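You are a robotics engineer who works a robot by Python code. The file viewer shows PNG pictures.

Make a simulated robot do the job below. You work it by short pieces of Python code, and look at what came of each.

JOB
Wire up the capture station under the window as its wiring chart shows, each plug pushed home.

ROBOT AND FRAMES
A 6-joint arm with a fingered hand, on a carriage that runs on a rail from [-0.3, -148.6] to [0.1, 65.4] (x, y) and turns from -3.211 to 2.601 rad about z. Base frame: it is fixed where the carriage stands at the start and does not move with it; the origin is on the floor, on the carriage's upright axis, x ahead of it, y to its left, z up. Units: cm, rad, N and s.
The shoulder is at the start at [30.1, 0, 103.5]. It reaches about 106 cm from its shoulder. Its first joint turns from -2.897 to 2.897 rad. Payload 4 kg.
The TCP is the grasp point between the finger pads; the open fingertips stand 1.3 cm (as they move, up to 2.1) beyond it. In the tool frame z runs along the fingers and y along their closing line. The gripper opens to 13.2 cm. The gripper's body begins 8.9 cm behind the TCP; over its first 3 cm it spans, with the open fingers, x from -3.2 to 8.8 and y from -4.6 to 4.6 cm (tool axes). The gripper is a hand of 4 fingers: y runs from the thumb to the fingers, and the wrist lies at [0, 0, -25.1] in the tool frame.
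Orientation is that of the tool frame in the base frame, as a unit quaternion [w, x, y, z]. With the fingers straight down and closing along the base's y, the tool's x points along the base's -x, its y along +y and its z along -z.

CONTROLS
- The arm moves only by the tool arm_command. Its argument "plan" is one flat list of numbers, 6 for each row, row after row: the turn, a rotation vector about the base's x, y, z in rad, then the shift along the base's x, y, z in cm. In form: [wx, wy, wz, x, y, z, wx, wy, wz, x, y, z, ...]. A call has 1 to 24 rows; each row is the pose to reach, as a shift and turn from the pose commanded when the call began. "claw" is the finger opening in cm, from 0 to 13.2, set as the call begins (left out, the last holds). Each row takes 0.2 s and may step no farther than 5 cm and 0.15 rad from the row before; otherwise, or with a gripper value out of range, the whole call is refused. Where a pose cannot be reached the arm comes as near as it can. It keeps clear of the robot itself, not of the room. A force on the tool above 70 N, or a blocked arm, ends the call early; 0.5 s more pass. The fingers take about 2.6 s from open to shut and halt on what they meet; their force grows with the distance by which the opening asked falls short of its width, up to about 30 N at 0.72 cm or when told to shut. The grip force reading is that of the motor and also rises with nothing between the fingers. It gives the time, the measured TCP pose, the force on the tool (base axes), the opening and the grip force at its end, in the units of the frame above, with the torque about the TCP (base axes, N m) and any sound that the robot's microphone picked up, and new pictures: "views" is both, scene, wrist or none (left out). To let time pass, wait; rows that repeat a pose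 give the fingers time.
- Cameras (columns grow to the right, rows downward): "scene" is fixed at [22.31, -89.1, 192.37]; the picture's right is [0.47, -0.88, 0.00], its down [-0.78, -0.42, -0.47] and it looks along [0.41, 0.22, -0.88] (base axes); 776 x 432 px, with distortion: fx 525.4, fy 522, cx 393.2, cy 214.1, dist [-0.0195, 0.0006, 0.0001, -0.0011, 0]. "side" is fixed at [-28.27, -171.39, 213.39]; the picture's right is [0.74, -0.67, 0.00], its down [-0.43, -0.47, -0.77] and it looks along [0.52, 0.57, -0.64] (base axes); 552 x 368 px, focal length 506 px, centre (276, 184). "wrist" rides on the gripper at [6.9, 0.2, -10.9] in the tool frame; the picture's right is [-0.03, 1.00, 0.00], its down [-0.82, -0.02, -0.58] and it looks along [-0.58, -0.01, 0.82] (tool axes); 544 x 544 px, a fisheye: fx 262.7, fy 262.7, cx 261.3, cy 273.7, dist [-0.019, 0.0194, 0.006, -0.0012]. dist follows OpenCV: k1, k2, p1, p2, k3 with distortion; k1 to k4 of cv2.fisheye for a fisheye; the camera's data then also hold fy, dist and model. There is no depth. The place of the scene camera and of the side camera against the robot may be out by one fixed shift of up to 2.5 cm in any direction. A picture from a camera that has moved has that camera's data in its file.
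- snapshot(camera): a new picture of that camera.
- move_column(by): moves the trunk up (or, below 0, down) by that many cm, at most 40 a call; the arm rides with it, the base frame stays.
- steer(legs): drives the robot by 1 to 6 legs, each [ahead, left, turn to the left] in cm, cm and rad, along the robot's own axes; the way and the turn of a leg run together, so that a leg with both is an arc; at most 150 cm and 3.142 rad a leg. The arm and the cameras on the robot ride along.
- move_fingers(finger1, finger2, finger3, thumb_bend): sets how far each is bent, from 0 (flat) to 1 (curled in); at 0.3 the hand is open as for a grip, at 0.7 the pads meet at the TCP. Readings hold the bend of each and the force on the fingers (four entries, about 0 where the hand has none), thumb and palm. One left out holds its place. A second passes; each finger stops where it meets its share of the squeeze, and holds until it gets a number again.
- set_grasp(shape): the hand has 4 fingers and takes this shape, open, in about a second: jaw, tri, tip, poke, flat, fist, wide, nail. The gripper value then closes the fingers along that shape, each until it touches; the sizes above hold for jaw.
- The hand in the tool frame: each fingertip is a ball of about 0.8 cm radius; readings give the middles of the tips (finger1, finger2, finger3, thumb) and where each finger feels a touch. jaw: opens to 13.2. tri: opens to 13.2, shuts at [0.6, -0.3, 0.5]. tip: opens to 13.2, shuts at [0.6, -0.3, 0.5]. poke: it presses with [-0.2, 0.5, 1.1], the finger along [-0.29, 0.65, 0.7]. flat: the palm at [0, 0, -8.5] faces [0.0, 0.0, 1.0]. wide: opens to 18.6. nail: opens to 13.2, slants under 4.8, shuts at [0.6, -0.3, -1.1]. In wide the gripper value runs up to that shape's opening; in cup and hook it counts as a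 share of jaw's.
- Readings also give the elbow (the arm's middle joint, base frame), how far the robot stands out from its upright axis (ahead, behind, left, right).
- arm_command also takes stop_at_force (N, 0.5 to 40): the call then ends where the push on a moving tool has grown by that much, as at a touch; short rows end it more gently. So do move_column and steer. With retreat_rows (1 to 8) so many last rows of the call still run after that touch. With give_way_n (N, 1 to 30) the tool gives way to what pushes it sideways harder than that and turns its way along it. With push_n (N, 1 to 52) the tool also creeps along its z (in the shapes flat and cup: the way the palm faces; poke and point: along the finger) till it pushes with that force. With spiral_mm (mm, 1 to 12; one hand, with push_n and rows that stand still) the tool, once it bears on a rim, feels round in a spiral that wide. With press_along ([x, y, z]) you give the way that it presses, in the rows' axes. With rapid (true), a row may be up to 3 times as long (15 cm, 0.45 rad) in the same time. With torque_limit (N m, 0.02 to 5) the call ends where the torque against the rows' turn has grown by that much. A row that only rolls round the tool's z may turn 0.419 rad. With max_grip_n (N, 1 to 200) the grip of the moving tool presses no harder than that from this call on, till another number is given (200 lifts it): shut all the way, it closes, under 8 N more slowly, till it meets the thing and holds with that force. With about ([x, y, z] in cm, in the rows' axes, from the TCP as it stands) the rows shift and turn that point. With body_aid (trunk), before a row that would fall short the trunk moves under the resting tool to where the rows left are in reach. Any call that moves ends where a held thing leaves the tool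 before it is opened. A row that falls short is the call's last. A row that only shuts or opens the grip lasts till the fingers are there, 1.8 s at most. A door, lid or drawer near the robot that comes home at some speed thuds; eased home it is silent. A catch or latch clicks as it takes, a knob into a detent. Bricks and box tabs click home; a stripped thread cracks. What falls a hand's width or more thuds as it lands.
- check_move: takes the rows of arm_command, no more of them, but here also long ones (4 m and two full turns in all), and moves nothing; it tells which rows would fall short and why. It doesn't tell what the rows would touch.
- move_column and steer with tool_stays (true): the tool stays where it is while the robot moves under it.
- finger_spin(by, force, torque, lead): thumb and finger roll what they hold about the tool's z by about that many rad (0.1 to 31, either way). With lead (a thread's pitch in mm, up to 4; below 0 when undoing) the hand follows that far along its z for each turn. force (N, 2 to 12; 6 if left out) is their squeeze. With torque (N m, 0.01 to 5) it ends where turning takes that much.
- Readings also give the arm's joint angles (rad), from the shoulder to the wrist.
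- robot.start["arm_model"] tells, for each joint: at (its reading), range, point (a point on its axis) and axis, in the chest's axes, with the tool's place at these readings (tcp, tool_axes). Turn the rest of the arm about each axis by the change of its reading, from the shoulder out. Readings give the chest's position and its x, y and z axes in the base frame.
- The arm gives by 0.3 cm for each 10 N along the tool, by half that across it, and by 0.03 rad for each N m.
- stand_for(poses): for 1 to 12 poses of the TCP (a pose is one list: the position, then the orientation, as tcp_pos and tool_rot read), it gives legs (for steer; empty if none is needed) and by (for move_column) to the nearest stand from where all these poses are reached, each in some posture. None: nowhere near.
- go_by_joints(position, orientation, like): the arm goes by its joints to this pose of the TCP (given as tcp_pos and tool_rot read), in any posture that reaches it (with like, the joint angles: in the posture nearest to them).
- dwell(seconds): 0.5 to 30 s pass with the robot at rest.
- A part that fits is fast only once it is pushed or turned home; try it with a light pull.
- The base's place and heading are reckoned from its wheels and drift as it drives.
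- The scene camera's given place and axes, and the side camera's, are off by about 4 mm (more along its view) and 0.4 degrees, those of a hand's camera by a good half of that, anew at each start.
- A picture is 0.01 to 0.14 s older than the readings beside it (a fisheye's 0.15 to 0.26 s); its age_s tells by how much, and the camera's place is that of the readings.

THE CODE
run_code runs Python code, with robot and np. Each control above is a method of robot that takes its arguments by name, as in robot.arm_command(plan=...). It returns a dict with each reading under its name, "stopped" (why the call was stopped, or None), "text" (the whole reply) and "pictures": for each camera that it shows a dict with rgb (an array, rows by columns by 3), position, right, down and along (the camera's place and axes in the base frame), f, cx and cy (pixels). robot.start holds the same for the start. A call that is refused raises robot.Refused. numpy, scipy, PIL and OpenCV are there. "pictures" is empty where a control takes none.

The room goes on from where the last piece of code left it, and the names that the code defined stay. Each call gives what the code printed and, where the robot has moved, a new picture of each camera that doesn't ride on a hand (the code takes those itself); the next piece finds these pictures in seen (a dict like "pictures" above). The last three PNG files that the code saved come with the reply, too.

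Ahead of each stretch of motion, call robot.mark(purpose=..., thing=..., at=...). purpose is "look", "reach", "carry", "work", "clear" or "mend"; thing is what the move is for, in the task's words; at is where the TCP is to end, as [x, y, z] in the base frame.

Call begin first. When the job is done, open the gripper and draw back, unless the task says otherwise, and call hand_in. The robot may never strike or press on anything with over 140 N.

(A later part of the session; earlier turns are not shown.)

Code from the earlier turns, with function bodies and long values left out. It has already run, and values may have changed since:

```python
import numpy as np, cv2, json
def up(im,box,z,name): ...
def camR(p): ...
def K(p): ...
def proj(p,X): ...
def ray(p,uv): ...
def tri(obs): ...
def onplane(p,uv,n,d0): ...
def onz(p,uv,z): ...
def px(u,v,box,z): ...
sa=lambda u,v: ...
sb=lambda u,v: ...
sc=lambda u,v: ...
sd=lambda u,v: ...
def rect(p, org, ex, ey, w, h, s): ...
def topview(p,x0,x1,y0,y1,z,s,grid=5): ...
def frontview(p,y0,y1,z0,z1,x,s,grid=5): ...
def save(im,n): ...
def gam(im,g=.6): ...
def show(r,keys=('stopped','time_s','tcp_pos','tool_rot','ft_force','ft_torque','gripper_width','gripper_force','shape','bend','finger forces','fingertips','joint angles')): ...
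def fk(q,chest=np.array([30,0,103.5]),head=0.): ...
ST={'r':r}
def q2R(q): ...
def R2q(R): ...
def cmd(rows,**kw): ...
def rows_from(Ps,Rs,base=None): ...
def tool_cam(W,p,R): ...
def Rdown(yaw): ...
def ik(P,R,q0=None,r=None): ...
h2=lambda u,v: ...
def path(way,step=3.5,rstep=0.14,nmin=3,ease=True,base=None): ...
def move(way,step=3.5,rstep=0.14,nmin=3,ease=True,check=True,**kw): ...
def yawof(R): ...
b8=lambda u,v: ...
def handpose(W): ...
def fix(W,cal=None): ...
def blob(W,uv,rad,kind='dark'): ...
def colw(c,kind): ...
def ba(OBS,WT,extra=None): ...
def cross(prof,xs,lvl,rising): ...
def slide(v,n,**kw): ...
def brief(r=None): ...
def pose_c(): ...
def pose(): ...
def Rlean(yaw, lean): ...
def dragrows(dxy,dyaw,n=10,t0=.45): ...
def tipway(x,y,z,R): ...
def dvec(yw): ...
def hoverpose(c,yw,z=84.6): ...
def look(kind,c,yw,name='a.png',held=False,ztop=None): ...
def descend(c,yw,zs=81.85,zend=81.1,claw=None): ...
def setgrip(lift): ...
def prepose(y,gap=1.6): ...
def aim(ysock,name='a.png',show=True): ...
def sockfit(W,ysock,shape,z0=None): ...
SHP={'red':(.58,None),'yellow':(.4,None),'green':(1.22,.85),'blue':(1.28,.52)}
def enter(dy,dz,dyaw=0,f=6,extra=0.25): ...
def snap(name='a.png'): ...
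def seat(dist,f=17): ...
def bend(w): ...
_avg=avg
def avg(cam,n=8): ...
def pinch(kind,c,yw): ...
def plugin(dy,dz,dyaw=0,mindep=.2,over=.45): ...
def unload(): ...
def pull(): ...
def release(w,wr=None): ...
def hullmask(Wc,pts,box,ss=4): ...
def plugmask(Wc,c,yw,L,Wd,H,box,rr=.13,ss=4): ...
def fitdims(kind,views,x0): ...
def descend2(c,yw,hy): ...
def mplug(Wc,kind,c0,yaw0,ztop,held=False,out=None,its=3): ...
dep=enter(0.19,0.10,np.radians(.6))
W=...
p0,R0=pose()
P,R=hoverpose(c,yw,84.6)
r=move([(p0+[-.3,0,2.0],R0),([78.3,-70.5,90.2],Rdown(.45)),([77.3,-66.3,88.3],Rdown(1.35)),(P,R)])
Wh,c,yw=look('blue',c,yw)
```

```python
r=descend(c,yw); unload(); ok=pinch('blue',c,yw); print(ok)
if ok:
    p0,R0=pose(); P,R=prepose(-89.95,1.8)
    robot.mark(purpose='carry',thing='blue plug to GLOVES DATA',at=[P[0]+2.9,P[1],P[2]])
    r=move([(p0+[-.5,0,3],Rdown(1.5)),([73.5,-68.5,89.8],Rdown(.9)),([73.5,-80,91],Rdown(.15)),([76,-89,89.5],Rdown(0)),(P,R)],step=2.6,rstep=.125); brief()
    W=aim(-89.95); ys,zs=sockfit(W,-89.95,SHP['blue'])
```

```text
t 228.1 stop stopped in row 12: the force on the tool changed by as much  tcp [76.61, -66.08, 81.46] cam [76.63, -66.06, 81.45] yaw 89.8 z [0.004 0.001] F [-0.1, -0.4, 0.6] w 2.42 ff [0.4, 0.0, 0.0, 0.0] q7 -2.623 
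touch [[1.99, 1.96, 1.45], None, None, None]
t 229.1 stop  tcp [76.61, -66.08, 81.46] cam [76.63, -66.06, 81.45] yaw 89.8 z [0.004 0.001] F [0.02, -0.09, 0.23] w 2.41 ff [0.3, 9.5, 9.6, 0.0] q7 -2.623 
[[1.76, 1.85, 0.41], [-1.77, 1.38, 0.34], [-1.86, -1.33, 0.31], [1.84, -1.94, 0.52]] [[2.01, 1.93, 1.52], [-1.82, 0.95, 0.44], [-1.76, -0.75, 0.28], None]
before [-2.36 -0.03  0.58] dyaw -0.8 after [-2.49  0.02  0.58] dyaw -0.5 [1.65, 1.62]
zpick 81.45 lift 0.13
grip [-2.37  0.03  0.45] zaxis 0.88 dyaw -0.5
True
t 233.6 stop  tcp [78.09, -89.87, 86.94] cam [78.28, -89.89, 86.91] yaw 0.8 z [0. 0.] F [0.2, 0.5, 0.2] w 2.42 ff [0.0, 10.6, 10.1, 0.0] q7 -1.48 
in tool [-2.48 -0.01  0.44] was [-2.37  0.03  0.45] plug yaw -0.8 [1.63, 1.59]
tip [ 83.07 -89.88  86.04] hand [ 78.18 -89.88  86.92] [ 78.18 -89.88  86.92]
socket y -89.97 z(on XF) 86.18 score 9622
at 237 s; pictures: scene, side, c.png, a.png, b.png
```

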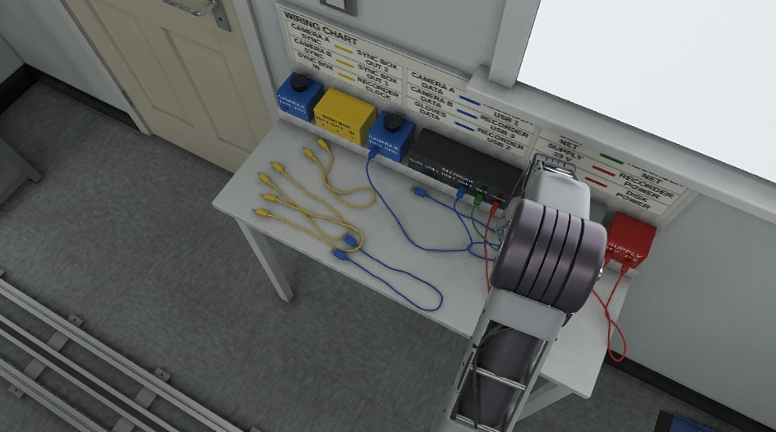

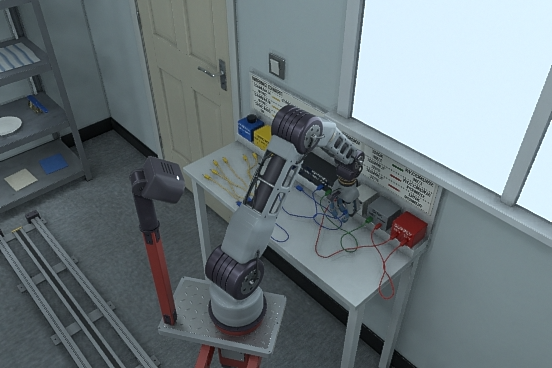

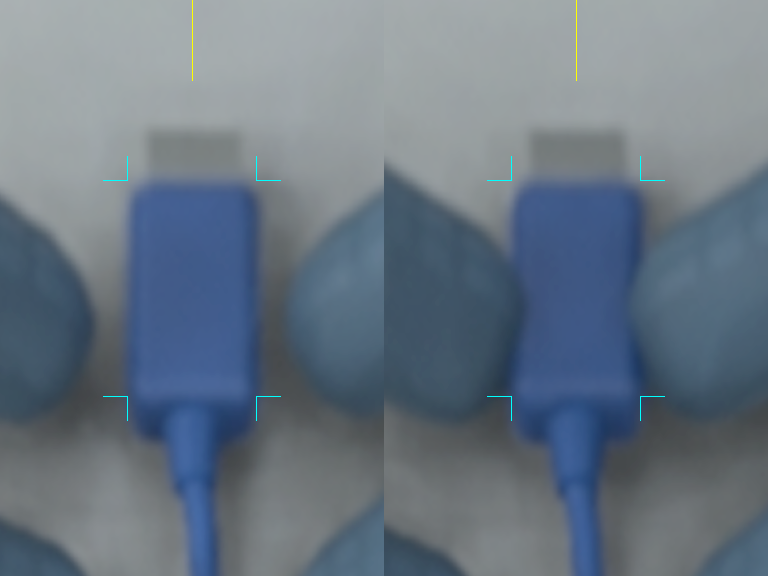

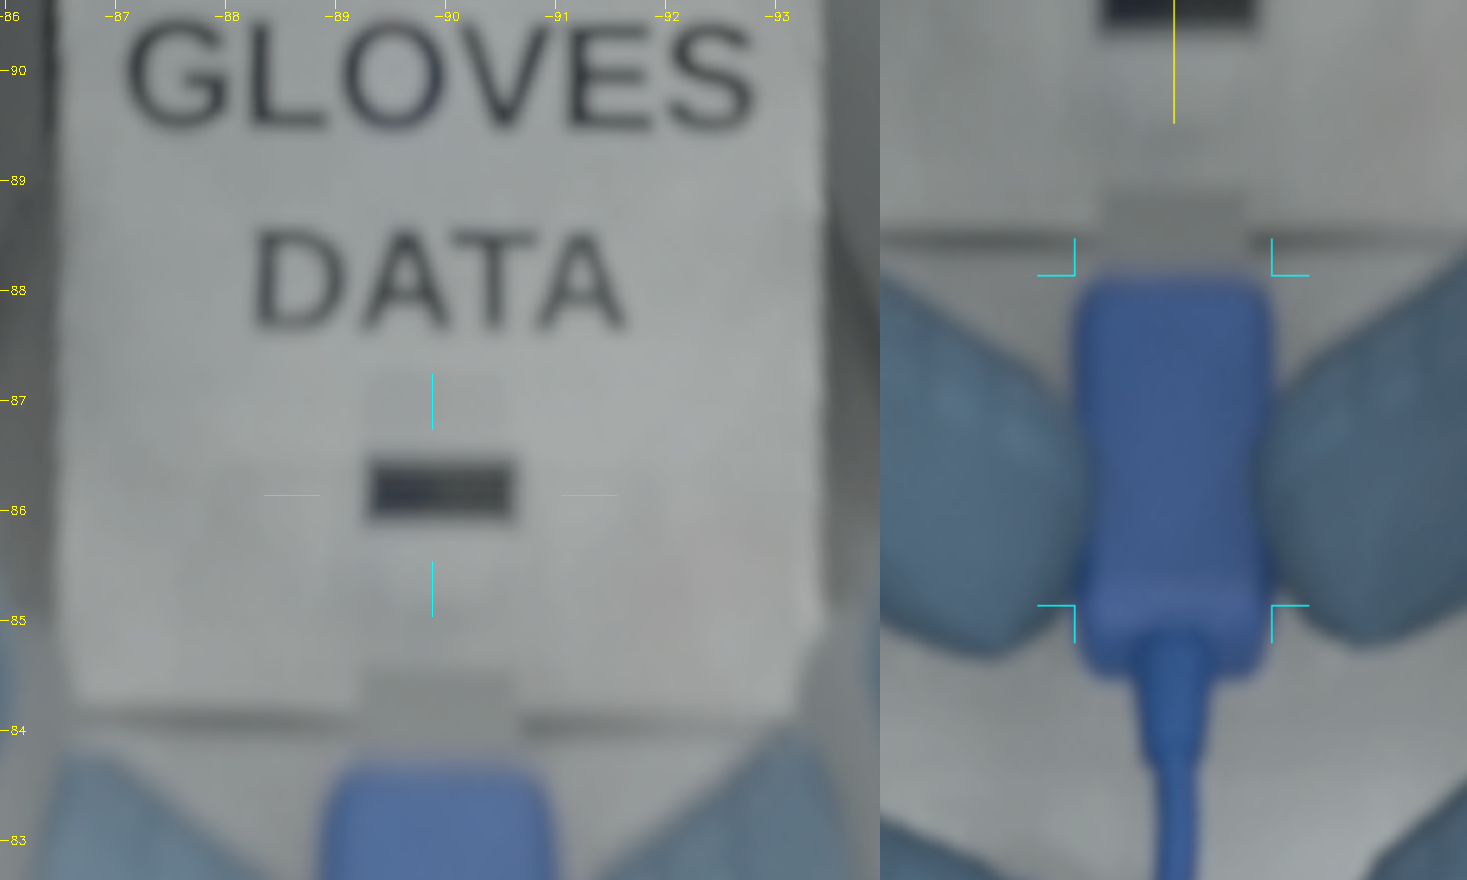

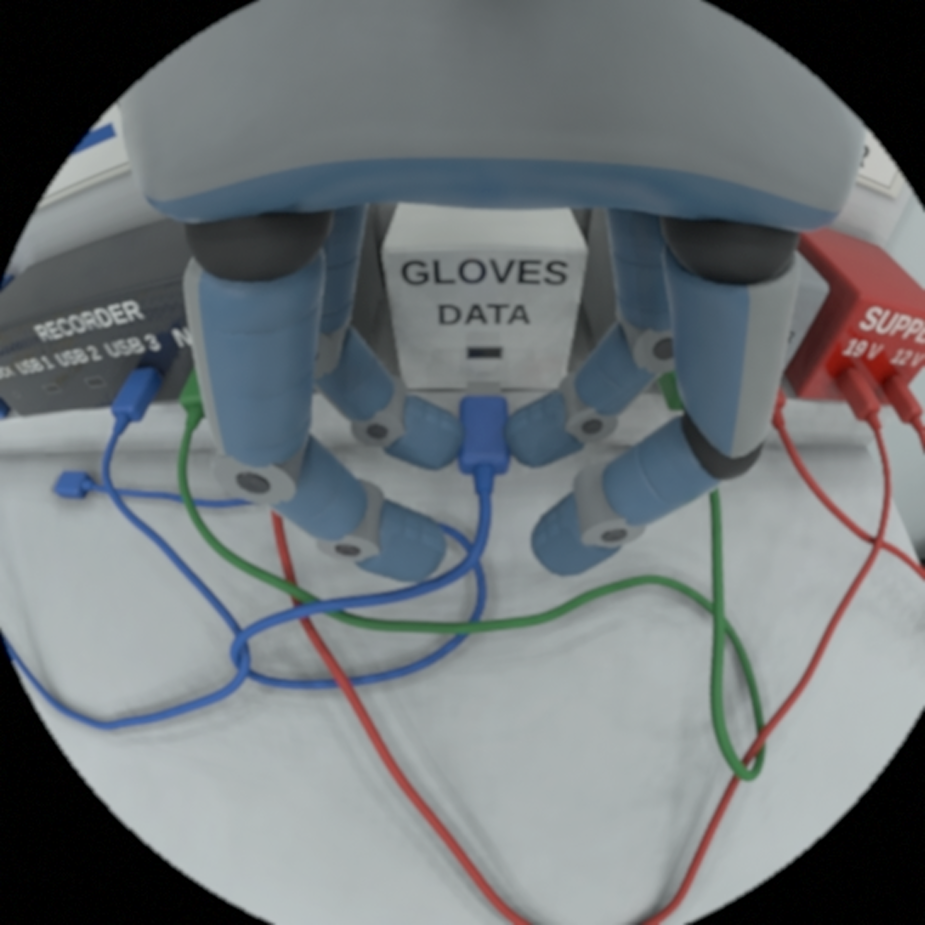

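```python
import inspect,types
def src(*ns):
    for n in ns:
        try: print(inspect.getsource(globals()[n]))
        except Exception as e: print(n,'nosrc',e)
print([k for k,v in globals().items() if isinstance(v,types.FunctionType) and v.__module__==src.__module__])
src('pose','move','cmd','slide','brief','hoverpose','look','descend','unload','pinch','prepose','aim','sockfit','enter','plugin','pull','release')
```

```text
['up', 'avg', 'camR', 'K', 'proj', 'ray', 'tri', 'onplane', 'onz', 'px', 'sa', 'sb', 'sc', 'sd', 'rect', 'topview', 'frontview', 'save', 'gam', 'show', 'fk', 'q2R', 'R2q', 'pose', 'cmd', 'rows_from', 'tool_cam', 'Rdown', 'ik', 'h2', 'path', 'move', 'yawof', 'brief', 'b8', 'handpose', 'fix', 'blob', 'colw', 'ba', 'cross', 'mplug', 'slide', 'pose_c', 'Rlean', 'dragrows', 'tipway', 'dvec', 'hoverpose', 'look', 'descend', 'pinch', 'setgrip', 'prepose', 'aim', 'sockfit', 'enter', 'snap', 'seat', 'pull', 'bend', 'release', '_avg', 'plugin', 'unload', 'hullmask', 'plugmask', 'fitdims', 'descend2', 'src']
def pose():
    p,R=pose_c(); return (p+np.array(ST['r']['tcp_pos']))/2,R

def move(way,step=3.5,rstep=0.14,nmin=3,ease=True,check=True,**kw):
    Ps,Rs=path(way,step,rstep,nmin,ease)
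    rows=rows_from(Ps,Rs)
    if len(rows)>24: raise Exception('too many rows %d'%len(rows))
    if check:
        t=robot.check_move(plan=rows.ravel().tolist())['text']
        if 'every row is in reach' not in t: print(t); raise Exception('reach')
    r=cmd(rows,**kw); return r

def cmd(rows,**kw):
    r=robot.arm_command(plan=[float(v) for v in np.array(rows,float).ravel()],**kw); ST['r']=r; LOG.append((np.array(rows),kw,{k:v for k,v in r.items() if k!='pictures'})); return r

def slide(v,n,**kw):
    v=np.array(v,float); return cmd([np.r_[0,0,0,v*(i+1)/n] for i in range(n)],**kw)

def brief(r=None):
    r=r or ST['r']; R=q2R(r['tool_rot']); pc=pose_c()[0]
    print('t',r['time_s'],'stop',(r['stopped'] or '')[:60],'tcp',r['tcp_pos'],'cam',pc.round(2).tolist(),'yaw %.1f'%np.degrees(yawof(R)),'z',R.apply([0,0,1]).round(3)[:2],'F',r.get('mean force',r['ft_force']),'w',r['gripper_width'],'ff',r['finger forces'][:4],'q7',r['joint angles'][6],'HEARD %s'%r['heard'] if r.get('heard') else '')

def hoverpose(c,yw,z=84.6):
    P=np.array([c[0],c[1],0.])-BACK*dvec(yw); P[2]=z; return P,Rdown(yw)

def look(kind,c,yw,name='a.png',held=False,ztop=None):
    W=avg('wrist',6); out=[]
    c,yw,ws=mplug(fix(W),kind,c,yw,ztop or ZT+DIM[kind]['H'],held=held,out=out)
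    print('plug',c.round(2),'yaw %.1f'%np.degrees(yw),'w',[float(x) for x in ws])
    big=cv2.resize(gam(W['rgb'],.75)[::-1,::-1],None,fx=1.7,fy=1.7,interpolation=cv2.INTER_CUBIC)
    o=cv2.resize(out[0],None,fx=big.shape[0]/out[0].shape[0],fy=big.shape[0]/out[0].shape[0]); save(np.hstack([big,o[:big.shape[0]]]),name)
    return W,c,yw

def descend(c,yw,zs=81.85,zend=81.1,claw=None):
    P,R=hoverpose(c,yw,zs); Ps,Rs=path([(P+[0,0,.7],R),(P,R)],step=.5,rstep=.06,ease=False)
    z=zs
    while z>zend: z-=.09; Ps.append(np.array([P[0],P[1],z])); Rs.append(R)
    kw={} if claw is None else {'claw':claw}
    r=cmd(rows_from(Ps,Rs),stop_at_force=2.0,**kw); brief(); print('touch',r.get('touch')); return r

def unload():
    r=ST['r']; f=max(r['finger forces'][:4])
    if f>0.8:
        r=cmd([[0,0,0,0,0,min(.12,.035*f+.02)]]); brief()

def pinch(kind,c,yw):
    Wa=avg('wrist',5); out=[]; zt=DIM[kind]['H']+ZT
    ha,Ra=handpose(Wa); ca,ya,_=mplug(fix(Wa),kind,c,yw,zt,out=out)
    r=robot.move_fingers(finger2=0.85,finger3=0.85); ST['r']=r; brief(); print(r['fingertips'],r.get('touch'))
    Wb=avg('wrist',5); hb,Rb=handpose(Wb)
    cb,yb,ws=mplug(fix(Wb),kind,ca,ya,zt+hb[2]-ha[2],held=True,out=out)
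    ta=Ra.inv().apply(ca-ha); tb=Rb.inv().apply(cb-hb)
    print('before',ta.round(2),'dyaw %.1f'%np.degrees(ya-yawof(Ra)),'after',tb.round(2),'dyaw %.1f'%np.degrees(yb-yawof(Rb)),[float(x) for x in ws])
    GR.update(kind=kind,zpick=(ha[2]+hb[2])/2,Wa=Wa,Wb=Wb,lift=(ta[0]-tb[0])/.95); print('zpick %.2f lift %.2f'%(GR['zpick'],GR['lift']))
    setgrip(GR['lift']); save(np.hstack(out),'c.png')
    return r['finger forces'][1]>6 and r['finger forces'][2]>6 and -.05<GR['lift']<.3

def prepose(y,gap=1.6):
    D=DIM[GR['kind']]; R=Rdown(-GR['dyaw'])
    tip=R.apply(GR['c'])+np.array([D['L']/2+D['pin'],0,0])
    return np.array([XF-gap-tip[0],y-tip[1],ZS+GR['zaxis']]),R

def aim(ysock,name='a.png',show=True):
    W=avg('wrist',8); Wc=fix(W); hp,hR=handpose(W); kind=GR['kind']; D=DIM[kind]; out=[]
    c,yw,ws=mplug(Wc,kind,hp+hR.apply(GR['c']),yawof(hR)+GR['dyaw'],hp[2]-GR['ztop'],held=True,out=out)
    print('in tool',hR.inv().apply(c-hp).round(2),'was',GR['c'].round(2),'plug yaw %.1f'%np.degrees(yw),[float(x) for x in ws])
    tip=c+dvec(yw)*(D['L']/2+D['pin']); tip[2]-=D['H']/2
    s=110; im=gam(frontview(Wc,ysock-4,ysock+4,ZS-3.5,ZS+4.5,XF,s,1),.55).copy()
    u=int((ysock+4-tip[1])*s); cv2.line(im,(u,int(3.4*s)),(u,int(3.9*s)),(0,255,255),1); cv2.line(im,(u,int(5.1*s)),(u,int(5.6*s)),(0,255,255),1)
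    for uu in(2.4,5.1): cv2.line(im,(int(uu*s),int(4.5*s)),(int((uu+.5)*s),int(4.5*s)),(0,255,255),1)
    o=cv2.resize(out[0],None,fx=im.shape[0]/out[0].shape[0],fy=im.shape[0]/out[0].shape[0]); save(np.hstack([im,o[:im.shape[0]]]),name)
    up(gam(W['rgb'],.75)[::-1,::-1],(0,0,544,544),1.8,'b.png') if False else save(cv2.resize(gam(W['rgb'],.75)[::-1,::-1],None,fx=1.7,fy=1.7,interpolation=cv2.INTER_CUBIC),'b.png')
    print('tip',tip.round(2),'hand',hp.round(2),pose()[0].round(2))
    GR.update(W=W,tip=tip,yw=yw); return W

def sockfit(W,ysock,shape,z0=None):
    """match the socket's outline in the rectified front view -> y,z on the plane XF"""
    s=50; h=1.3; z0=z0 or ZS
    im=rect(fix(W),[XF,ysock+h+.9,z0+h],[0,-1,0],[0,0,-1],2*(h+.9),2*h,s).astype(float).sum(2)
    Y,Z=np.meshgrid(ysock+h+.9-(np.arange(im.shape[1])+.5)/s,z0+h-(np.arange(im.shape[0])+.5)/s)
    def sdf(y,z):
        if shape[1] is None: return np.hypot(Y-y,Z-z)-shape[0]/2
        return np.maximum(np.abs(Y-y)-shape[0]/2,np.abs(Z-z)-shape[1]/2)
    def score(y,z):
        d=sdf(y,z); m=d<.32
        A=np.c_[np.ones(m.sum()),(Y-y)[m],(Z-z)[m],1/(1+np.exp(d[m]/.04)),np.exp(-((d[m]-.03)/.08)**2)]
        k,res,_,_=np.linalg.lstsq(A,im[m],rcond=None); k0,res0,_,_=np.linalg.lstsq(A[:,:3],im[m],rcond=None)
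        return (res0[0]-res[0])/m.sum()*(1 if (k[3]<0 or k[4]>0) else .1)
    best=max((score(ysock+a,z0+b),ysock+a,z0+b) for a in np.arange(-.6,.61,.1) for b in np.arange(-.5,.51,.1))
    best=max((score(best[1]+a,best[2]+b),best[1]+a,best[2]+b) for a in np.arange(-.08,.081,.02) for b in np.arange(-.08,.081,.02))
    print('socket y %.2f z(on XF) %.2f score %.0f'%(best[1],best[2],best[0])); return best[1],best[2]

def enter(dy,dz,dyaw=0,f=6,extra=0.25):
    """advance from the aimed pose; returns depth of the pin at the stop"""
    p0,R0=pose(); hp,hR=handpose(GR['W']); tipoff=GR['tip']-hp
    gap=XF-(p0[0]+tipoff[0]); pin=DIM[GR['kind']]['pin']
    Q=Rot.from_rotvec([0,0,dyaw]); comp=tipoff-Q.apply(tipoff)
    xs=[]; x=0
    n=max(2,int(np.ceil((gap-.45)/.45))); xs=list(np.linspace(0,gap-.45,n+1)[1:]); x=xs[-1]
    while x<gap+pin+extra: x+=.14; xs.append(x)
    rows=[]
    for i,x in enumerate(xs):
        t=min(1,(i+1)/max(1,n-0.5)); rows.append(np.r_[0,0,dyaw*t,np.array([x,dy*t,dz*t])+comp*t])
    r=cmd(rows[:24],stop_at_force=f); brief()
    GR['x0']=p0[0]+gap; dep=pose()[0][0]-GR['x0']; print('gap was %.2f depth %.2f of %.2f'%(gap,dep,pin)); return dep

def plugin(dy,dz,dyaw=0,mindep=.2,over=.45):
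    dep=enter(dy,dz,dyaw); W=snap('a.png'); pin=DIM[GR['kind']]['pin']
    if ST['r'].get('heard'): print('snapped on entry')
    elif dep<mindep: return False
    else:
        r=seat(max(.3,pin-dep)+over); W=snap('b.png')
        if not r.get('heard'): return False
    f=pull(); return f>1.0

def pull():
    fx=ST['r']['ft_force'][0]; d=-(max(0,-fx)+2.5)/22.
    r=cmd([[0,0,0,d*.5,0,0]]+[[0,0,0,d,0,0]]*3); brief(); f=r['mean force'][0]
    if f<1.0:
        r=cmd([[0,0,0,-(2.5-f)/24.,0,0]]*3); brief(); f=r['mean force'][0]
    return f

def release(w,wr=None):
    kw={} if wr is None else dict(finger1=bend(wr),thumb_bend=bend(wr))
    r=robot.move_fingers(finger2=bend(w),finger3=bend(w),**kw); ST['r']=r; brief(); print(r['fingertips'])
at 237 s; pictures: none, as the robot has not moved
```

```python
robot.mark(purpose='work',thing='blue plug into GLOVES DATA',at=[80.9,-89.97,86.9])
dep=enter(-0.08,-0.03,np.radians(.6))
W=snap('a.png')
if dep>.3 and not ST['r'].get('heard'):
    r=slide([1.07-dep+.55,0,-.15],10,stop_at_force=16); brief(); W=snap('b.png')
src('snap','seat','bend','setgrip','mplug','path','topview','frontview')
```

```text
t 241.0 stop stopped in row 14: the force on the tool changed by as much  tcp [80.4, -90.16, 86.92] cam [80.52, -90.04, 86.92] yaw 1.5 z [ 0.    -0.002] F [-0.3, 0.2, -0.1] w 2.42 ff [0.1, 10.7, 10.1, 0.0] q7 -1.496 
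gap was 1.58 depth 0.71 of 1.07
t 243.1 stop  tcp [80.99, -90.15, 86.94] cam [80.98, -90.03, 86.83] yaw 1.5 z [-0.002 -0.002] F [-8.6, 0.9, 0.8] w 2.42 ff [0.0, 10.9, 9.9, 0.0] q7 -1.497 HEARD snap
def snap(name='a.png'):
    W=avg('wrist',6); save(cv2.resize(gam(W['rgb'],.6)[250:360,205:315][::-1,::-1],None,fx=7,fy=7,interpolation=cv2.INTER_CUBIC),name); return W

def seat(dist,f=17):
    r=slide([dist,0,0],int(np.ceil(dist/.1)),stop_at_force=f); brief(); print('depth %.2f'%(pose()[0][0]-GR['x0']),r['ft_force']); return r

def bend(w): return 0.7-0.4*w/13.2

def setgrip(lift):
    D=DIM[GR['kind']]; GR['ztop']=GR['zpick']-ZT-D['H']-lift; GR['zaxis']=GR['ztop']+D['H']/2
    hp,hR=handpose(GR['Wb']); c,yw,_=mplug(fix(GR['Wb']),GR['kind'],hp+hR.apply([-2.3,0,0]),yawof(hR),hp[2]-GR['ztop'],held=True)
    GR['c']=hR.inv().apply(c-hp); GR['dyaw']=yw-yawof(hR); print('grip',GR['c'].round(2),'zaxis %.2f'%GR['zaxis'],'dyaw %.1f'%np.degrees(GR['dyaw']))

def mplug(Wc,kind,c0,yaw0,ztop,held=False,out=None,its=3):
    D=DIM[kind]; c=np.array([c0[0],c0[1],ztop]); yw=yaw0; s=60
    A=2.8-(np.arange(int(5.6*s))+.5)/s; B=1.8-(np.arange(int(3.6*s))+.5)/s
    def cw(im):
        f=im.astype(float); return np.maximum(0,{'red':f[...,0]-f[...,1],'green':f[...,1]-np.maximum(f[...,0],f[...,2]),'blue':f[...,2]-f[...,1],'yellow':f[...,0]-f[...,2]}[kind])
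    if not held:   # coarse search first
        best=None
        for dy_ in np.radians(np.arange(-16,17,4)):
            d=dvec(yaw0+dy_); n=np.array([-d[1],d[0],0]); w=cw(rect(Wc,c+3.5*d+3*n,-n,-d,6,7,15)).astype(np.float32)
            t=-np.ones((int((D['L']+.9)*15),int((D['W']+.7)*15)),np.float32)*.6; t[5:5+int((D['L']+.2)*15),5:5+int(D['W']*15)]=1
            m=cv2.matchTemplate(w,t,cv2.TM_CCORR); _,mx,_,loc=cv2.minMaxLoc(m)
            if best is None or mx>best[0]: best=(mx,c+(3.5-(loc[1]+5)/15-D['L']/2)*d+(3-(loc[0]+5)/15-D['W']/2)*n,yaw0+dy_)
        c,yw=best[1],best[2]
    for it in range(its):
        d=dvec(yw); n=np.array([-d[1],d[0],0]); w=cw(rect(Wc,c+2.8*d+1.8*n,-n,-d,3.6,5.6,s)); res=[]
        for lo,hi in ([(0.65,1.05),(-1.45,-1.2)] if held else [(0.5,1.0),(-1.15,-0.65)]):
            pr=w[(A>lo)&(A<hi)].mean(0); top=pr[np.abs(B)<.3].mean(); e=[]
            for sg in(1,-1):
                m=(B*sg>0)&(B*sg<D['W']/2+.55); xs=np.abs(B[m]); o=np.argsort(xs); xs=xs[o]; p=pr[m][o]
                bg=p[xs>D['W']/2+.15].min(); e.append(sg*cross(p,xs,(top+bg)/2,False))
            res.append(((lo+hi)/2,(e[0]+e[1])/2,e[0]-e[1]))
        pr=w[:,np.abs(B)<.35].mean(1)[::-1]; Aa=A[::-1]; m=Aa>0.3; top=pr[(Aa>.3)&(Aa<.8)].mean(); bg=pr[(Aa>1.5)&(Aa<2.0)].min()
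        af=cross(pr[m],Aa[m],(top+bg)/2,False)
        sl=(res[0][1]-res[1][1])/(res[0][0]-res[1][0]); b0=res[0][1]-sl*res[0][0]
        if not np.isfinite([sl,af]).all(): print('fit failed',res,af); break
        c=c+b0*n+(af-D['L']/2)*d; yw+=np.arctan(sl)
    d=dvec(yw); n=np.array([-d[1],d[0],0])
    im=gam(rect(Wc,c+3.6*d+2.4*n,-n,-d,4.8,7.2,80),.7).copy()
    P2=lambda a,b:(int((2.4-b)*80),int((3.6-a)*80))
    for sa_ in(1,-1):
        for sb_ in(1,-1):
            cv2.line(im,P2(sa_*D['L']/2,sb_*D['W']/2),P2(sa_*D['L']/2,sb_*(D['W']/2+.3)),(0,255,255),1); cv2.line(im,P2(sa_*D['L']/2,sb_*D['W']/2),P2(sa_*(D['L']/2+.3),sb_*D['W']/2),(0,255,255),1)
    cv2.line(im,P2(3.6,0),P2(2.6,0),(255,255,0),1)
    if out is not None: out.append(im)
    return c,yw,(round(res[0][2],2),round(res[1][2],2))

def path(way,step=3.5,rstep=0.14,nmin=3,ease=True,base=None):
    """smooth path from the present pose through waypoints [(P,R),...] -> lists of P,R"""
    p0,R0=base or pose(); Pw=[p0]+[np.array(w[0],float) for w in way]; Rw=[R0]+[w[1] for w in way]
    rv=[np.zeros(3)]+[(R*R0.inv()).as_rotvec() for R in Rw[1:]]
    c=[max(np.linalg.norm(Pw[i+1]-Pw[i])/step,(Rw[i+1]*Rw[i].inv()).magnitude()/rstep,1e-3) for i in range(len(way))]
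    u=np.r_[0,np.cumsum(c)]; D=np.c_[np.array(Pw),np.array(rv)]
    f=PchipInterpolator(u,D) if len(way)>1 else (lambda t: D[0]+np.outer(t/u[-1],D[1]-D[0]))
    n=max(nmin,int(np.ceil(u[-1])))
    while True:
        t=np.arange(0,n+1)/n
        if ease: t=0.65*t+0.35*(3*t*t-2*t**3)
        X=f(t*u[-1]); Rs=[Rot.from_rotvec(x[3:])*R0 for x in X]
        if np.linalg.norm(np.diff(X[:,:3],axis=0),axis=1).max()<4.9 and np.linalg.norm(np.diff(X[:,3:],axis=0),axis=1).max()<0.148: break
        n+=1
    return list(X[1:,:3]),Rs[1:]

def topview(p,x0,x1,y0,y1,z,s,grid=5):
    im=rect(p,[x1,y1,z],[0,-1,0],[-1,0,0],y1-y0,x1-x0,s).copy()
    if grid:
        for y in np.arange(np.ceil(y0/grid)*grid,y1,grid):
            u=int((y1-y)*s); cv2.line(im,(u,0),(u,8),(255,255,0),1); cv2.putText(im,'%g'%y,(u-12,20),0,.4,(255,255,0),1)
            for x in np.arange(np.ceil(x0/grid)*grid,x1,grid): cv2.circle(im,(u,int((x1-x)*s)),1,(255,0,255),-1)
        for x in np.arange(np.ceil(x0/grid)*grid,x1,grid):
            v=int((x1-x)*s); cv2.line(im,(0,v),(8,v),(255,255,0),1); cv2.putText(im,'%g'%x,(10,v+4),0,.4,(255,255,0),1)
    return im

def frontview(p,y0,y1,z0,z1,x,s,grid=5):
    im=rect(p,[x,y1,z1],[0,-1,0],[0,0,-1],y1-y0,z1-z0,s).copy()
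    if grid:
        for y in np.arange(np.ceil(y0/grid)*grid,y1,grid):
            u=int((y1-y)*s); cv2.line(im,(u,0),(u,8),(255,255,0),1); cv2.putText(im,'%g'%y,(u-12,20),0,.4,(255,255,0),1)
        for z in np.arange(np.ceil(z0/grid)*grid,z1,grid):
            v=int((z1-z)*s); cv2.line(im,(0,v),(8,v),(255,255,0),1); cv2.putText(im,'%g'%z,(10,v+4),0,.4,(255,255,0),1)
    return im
at 243 s; pictures: scene, side, a.png, b.png
```

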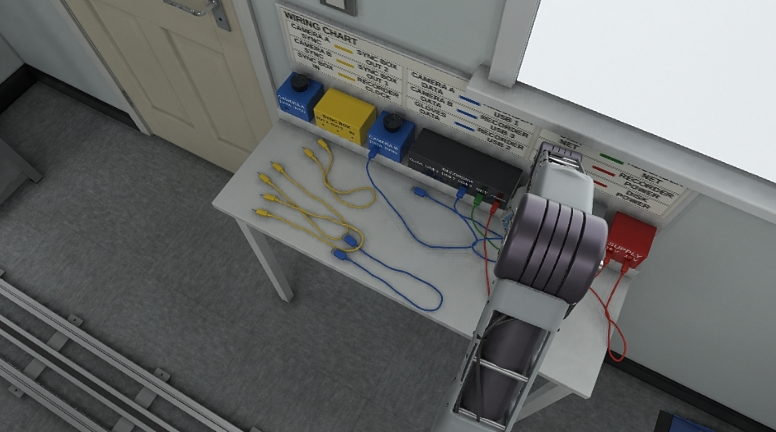

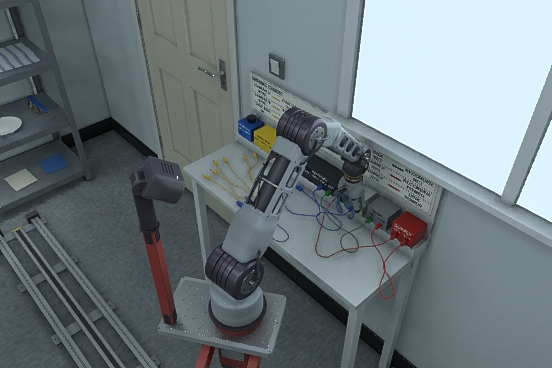

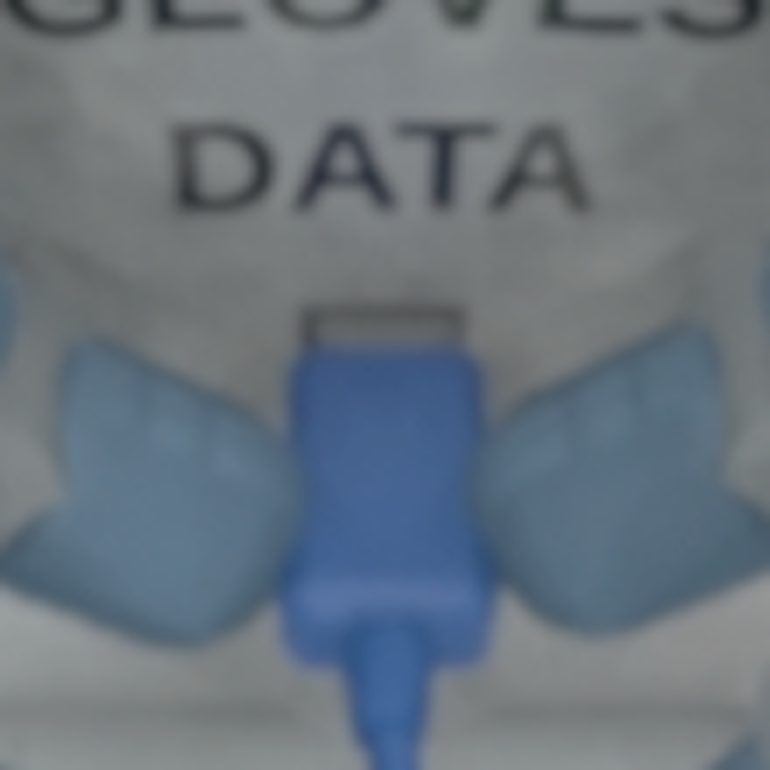

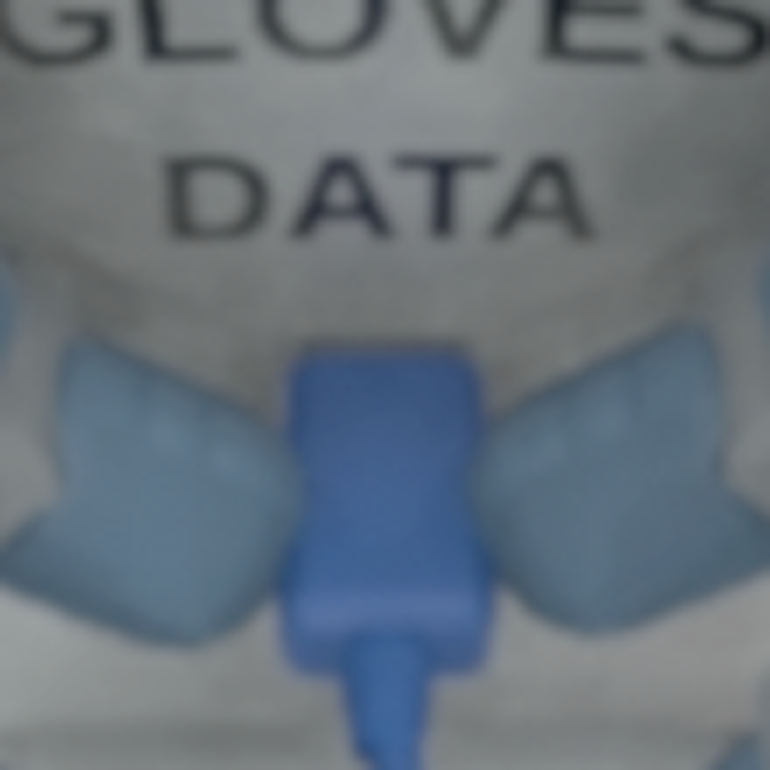

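```python
f=pull()
if f>1.0:
    robot.mark(purpose='clear',thing='blue plug in GLOVES DATA',at=[80.5,-90,86.9])
    release(2.05)
S=_avg('scene',8); Sd=_avg('side',8)
save(gam(topview(S,66,90,-95,-45,83.3,22),.75),'a.png')
save(gam(topview(Sd,66,90,-95,-45,83.3,22),.75),'b.png')
W=avg('wrist',6); save(cv2.resize(gam(W['rgb'],.75)[::-1,::-1],None,fx=1.7,fy=1.7,interpolation=cv2.INTER_CUBIC),'c.png')
```

```text
t 244.0 stop  tcp [80.77, -90.14, 86.88] cam [80.75, -90.18, 86.88] yaw 1.5 z [ 0.002 -0.002] F [0.8, 1.86, 0.08] w 2.42 ff [0.0, 11.1, 9.5, 0.0] q7 -1.497 
t 244.7 stop  tcp [80.85, -90.2, 86.76] cam [80.87, -90.12, 86.87] yaw 1.5 z [ 0.002 -0.002] F [2.91, 0.9, 0.35] w 2.42 ff [0.0, 10.6, 9.7, 0.1] q7 -1.497 
t 245.8 stop  tcp [80.63, -90.12, 86.77] cam [80.81, -90.18, 86.71] yaw 1.5 z [ 0.    -0.002] F [0.87, 0.27, -0.03] w 2.38 ff [0.1, 0.0, 0.0, 0.0] q7 -1.496 
[[1.81, 1.96, 0.46], [-1.68, 2.01, 0.44], [-1.83, -2.01, 0.55], [1.84, -1.94, 0.52]]
at 246 s; pictures: scene, side, a.png, b.png, c.png
```

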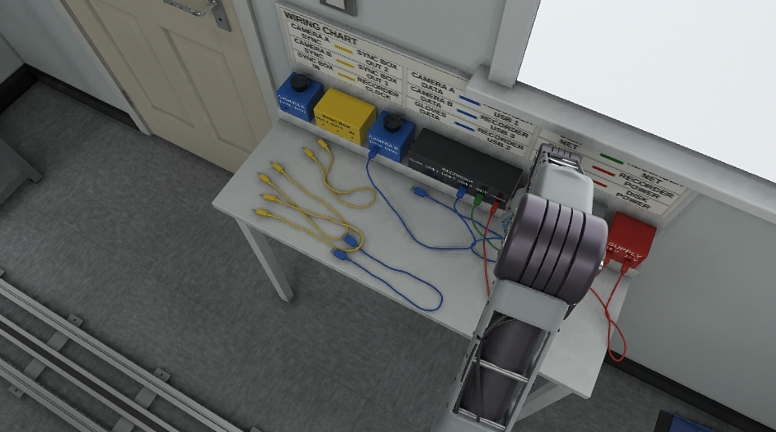

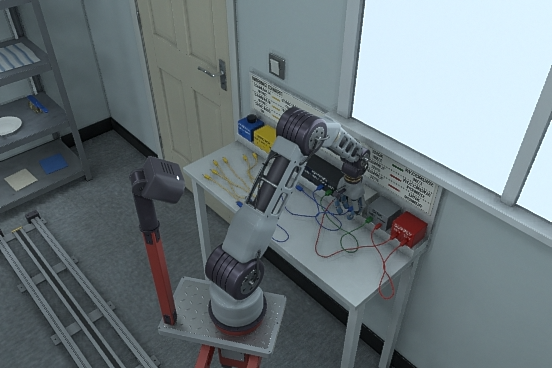

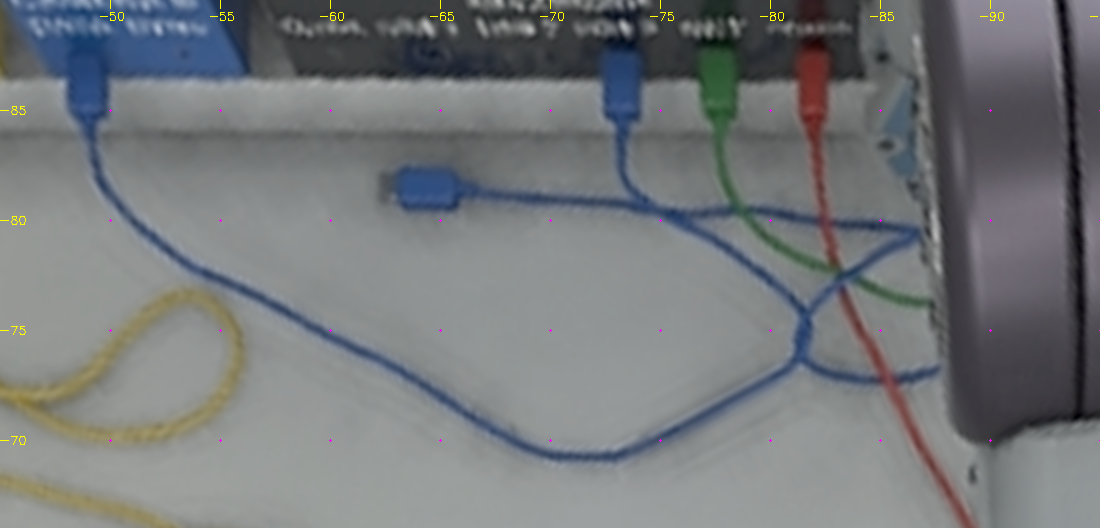

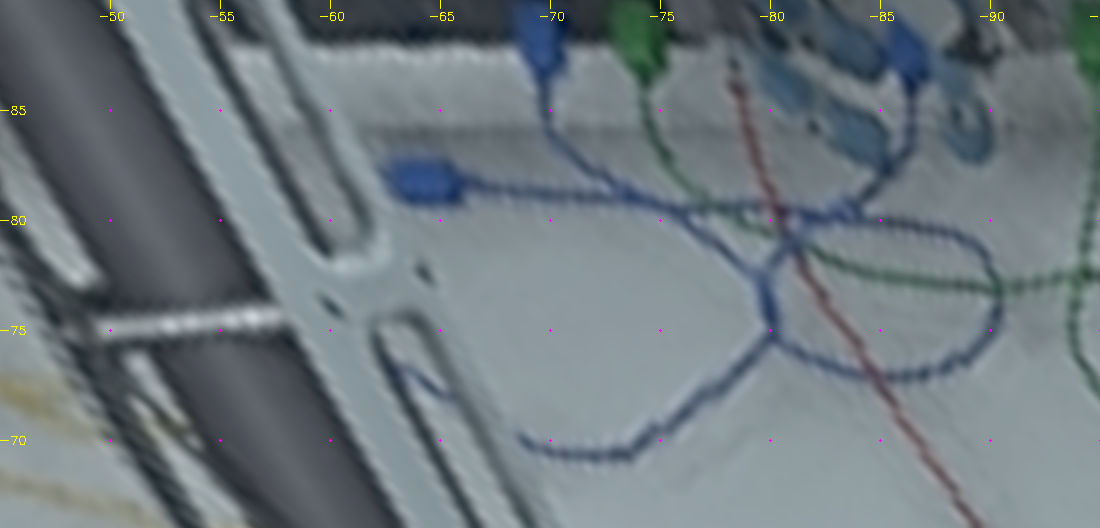

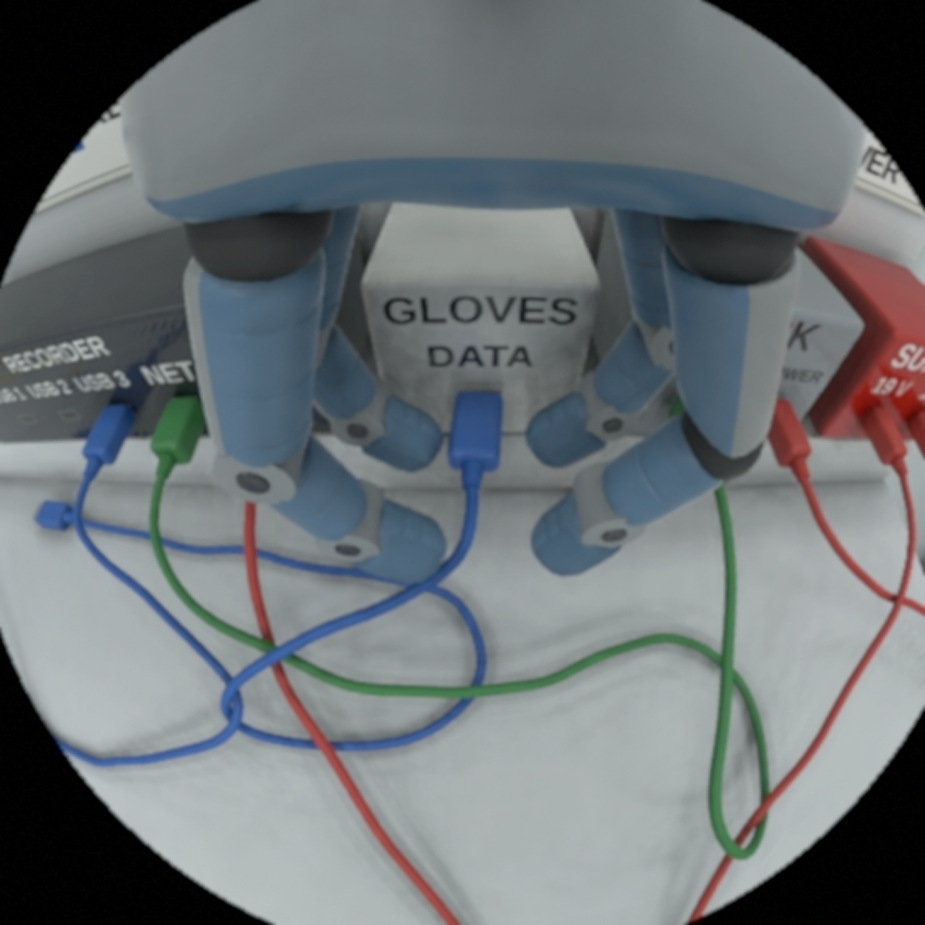

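```python
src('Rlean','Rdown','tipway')
p0,R0=pose()
robot.mark(purpose='clear',thing='blue plug in GLOVES DATA',at=[78,-89,90.5])
move([(p0+[-.3,0,2],R0),(p0+[-2.5,.5,3.6],R0)],step=2.0,nmin=3); brief()
```

```text
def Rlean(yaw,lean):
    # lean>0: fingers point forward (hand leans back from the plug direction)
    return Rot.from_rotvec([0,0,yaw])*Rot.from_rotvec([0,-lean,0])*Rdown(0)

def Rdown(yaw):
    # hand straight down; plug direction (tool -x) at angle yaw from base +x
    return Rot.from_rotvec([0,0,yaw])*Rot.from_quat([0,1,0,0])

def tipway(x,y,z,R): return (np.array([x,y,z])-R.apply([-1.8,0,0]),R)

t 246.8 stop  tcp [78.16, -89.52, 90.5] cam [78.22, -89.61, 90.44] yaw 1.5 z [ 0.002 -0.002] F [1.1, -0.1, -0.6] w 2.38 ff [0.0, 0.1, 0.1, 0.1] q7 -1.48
at 247 s; pictures: scene, side
```

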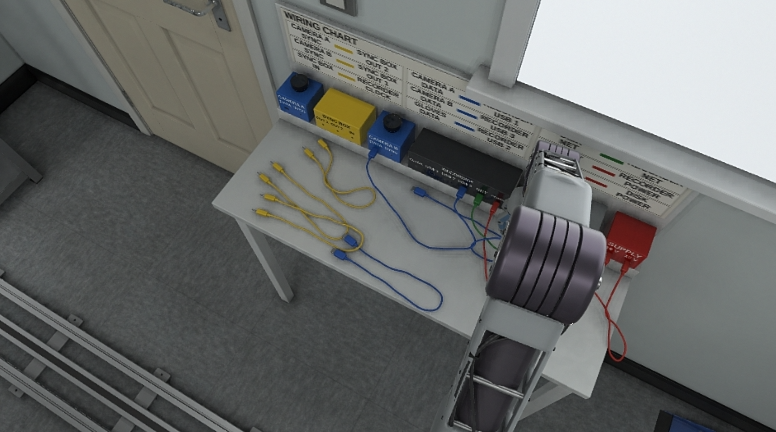

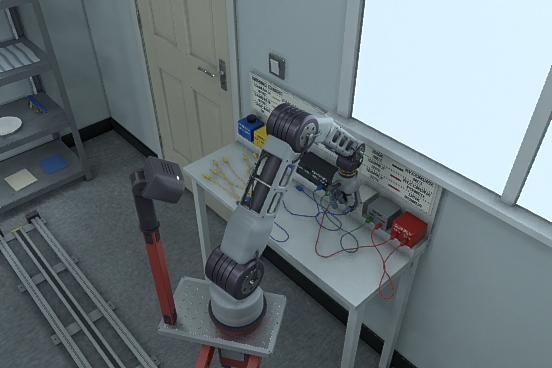

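```python
RL=Rlean(0,np.radians(5))
P,R=tipway(82.6,-64.2,84.4,RL)
robot.mark(purpose='reach',thing='blue plug by the shelf',at=P.round(1).tolist())
move([(np.array([78,-72,90.3]),RL),(np.array([79.3,-65,87.5]),RL),(P,R)],step=3.5,claw=0.4); brief()
print(ST['r']['fingertips'])
W=avg('wrist',6); Wc=fix(W)
save(gam(topview(Wc,74,88,-72,-56,80.6,60,1),.7),'a.png')
save(cv2.resize(gam(W['rgb'],.75)[::-1,::-1],None,fx=1.7,fy=1.7,interpolation=cv2.INTER_CUBIC),'c.png')
```

```text
t 249.1 stop  tcp [80.71, -64.25, 84.27] cam [80.96, -64.3, 84.19] yaw 0.1 z [ 0.084 -0.004] F [0.3, -0.5, -0.4] w 0.38 ff [0.0, 0.1, 0.0, 0.0] q7 -0.998 
[[1.79, 1.0, 0.49], [-1.83, 1.08, 0.63], [-1.81, -0.86, 0.52], [1.8, -0.98, 0.43]]
at 249 s; pictures: scene, side, a.png, c.png
```

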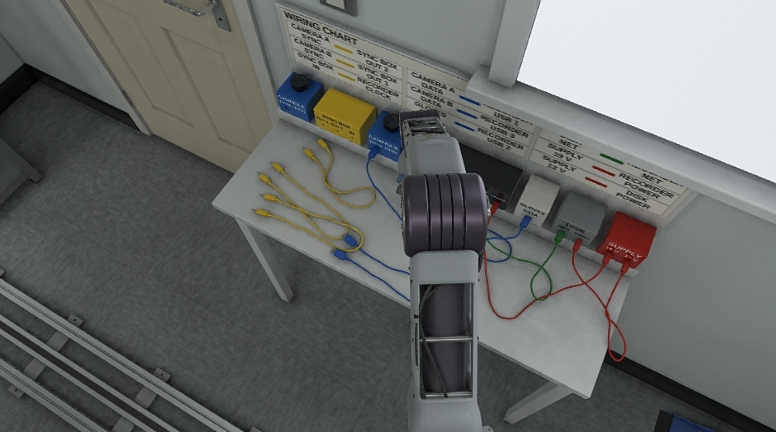

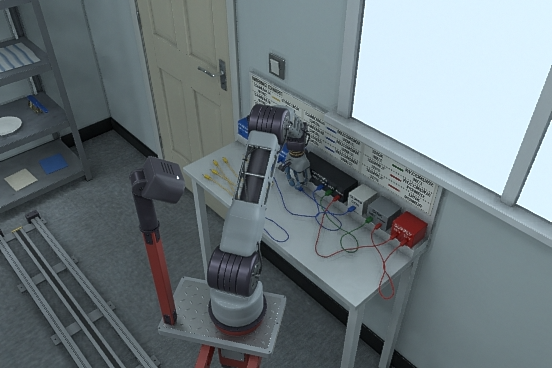

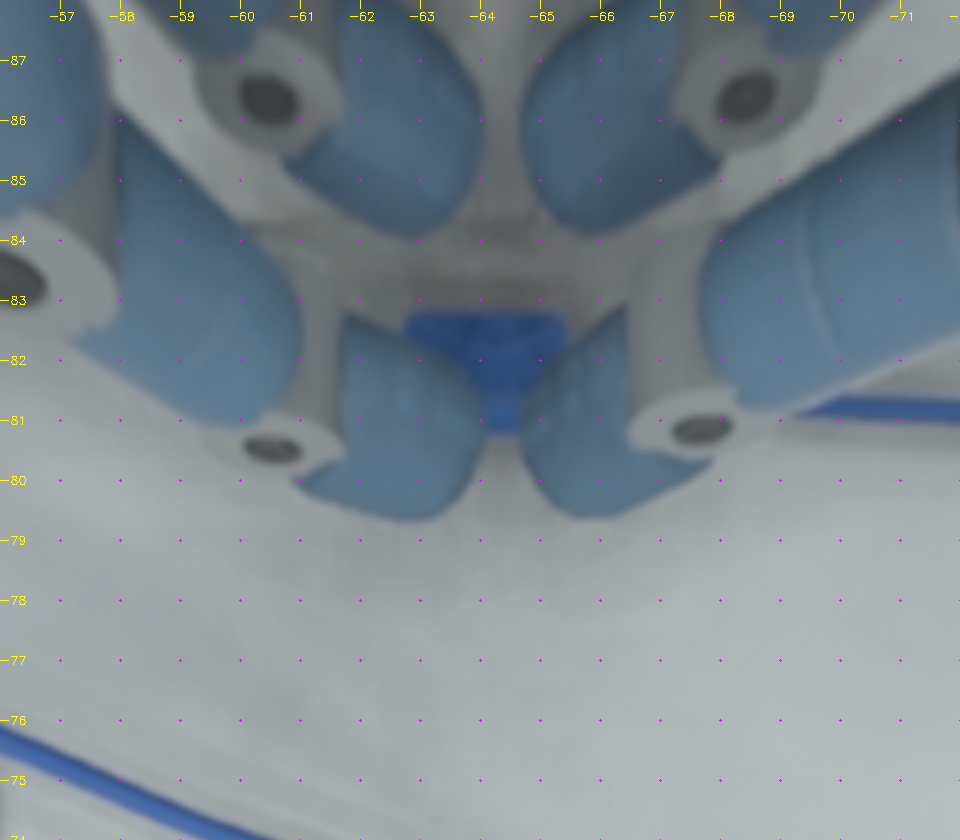

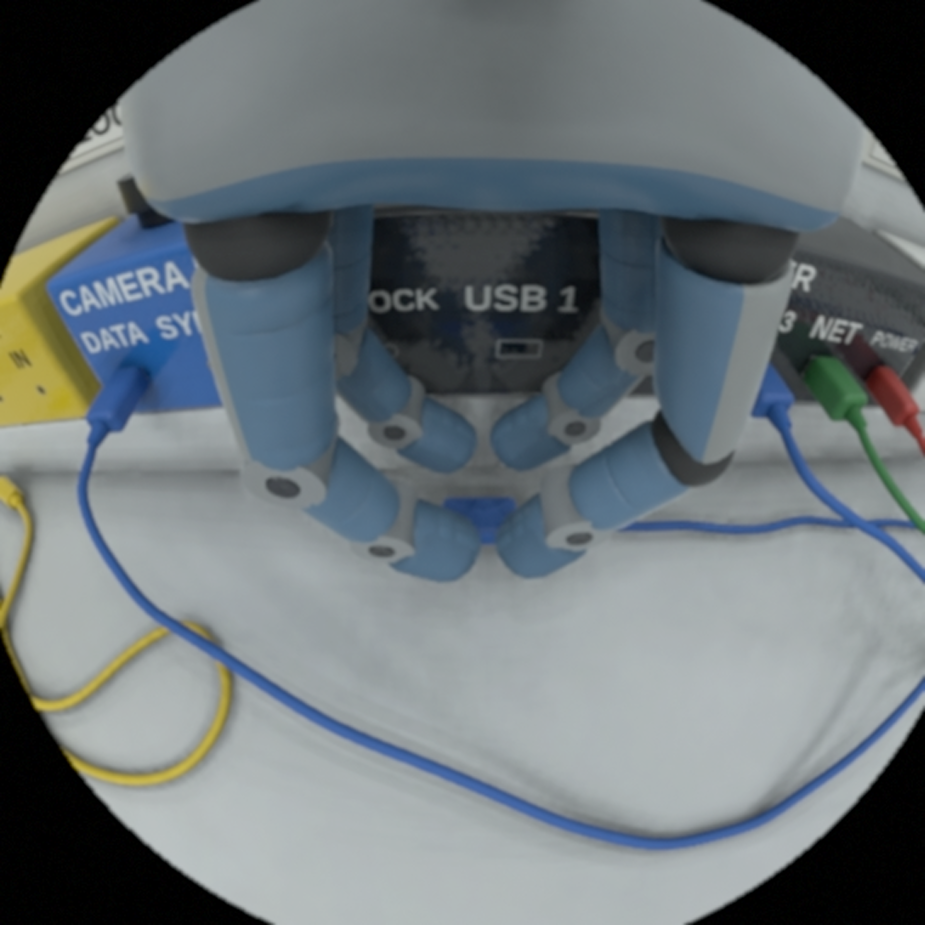

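```python
P,R=tipway(83.38,-64.4,81.75,RL)
robot.mark(purpose='reach',thing='blue plug by the shelf',at=P.round(1).tolist())
move([tipway(83.3,-64.4,83.2,RL),(P,R)],step=.45,stop_at_force=3.0); brief(); print(ST['r'].get('touch'))
if not ST['r']['stopped']:
    R2=Rlean(np.radians(-10),np.radians(2))
    P2,_=tipway(78.5,-64.9,81.65,R2)
    robot.mark(purpose='work',thing='sweep the blue plug out from the shelf',at=P2.round(1).tolist())
    move([(P2,R2)],step=.55,stop_at_force=6); brief()
W=avg('wrist',6); Wc=fix(W)
save(gam(topview(Wc,70,84,-72,-56,80.6,60,1),.7),'a.png')
save(cv2.resize(gam(W['rgb'],.75)[::-1,::-1],None,fx=1.7,fy=1.7,interpolation=cv2.INTER_CUBIC),'c.png')
```

```text
t 250.8 stop  tcp [81.56, -64.47, 81.71] cam [81.66, -64.44, 81.62] yaw -0.2 z [0.09  0.002] F [0.1, -1.2, 0.6] w 0.38 ff [0.0, 0.0, 0.0, 0.1] q7 -0.998 
None
t 253.2 stop  tcp [76.79, -64.54, 81.43] cam [76.67, -64.58, 81.48] yaw -10.0 z [ 0.038 -0.007] F [0.3, 0.0, 0.2] w 0.47 ff [0.0, 0.0, 0.1, 0.1] q7 -0.82
at 253 s; pictures: scene, side, a.png, c.png
```

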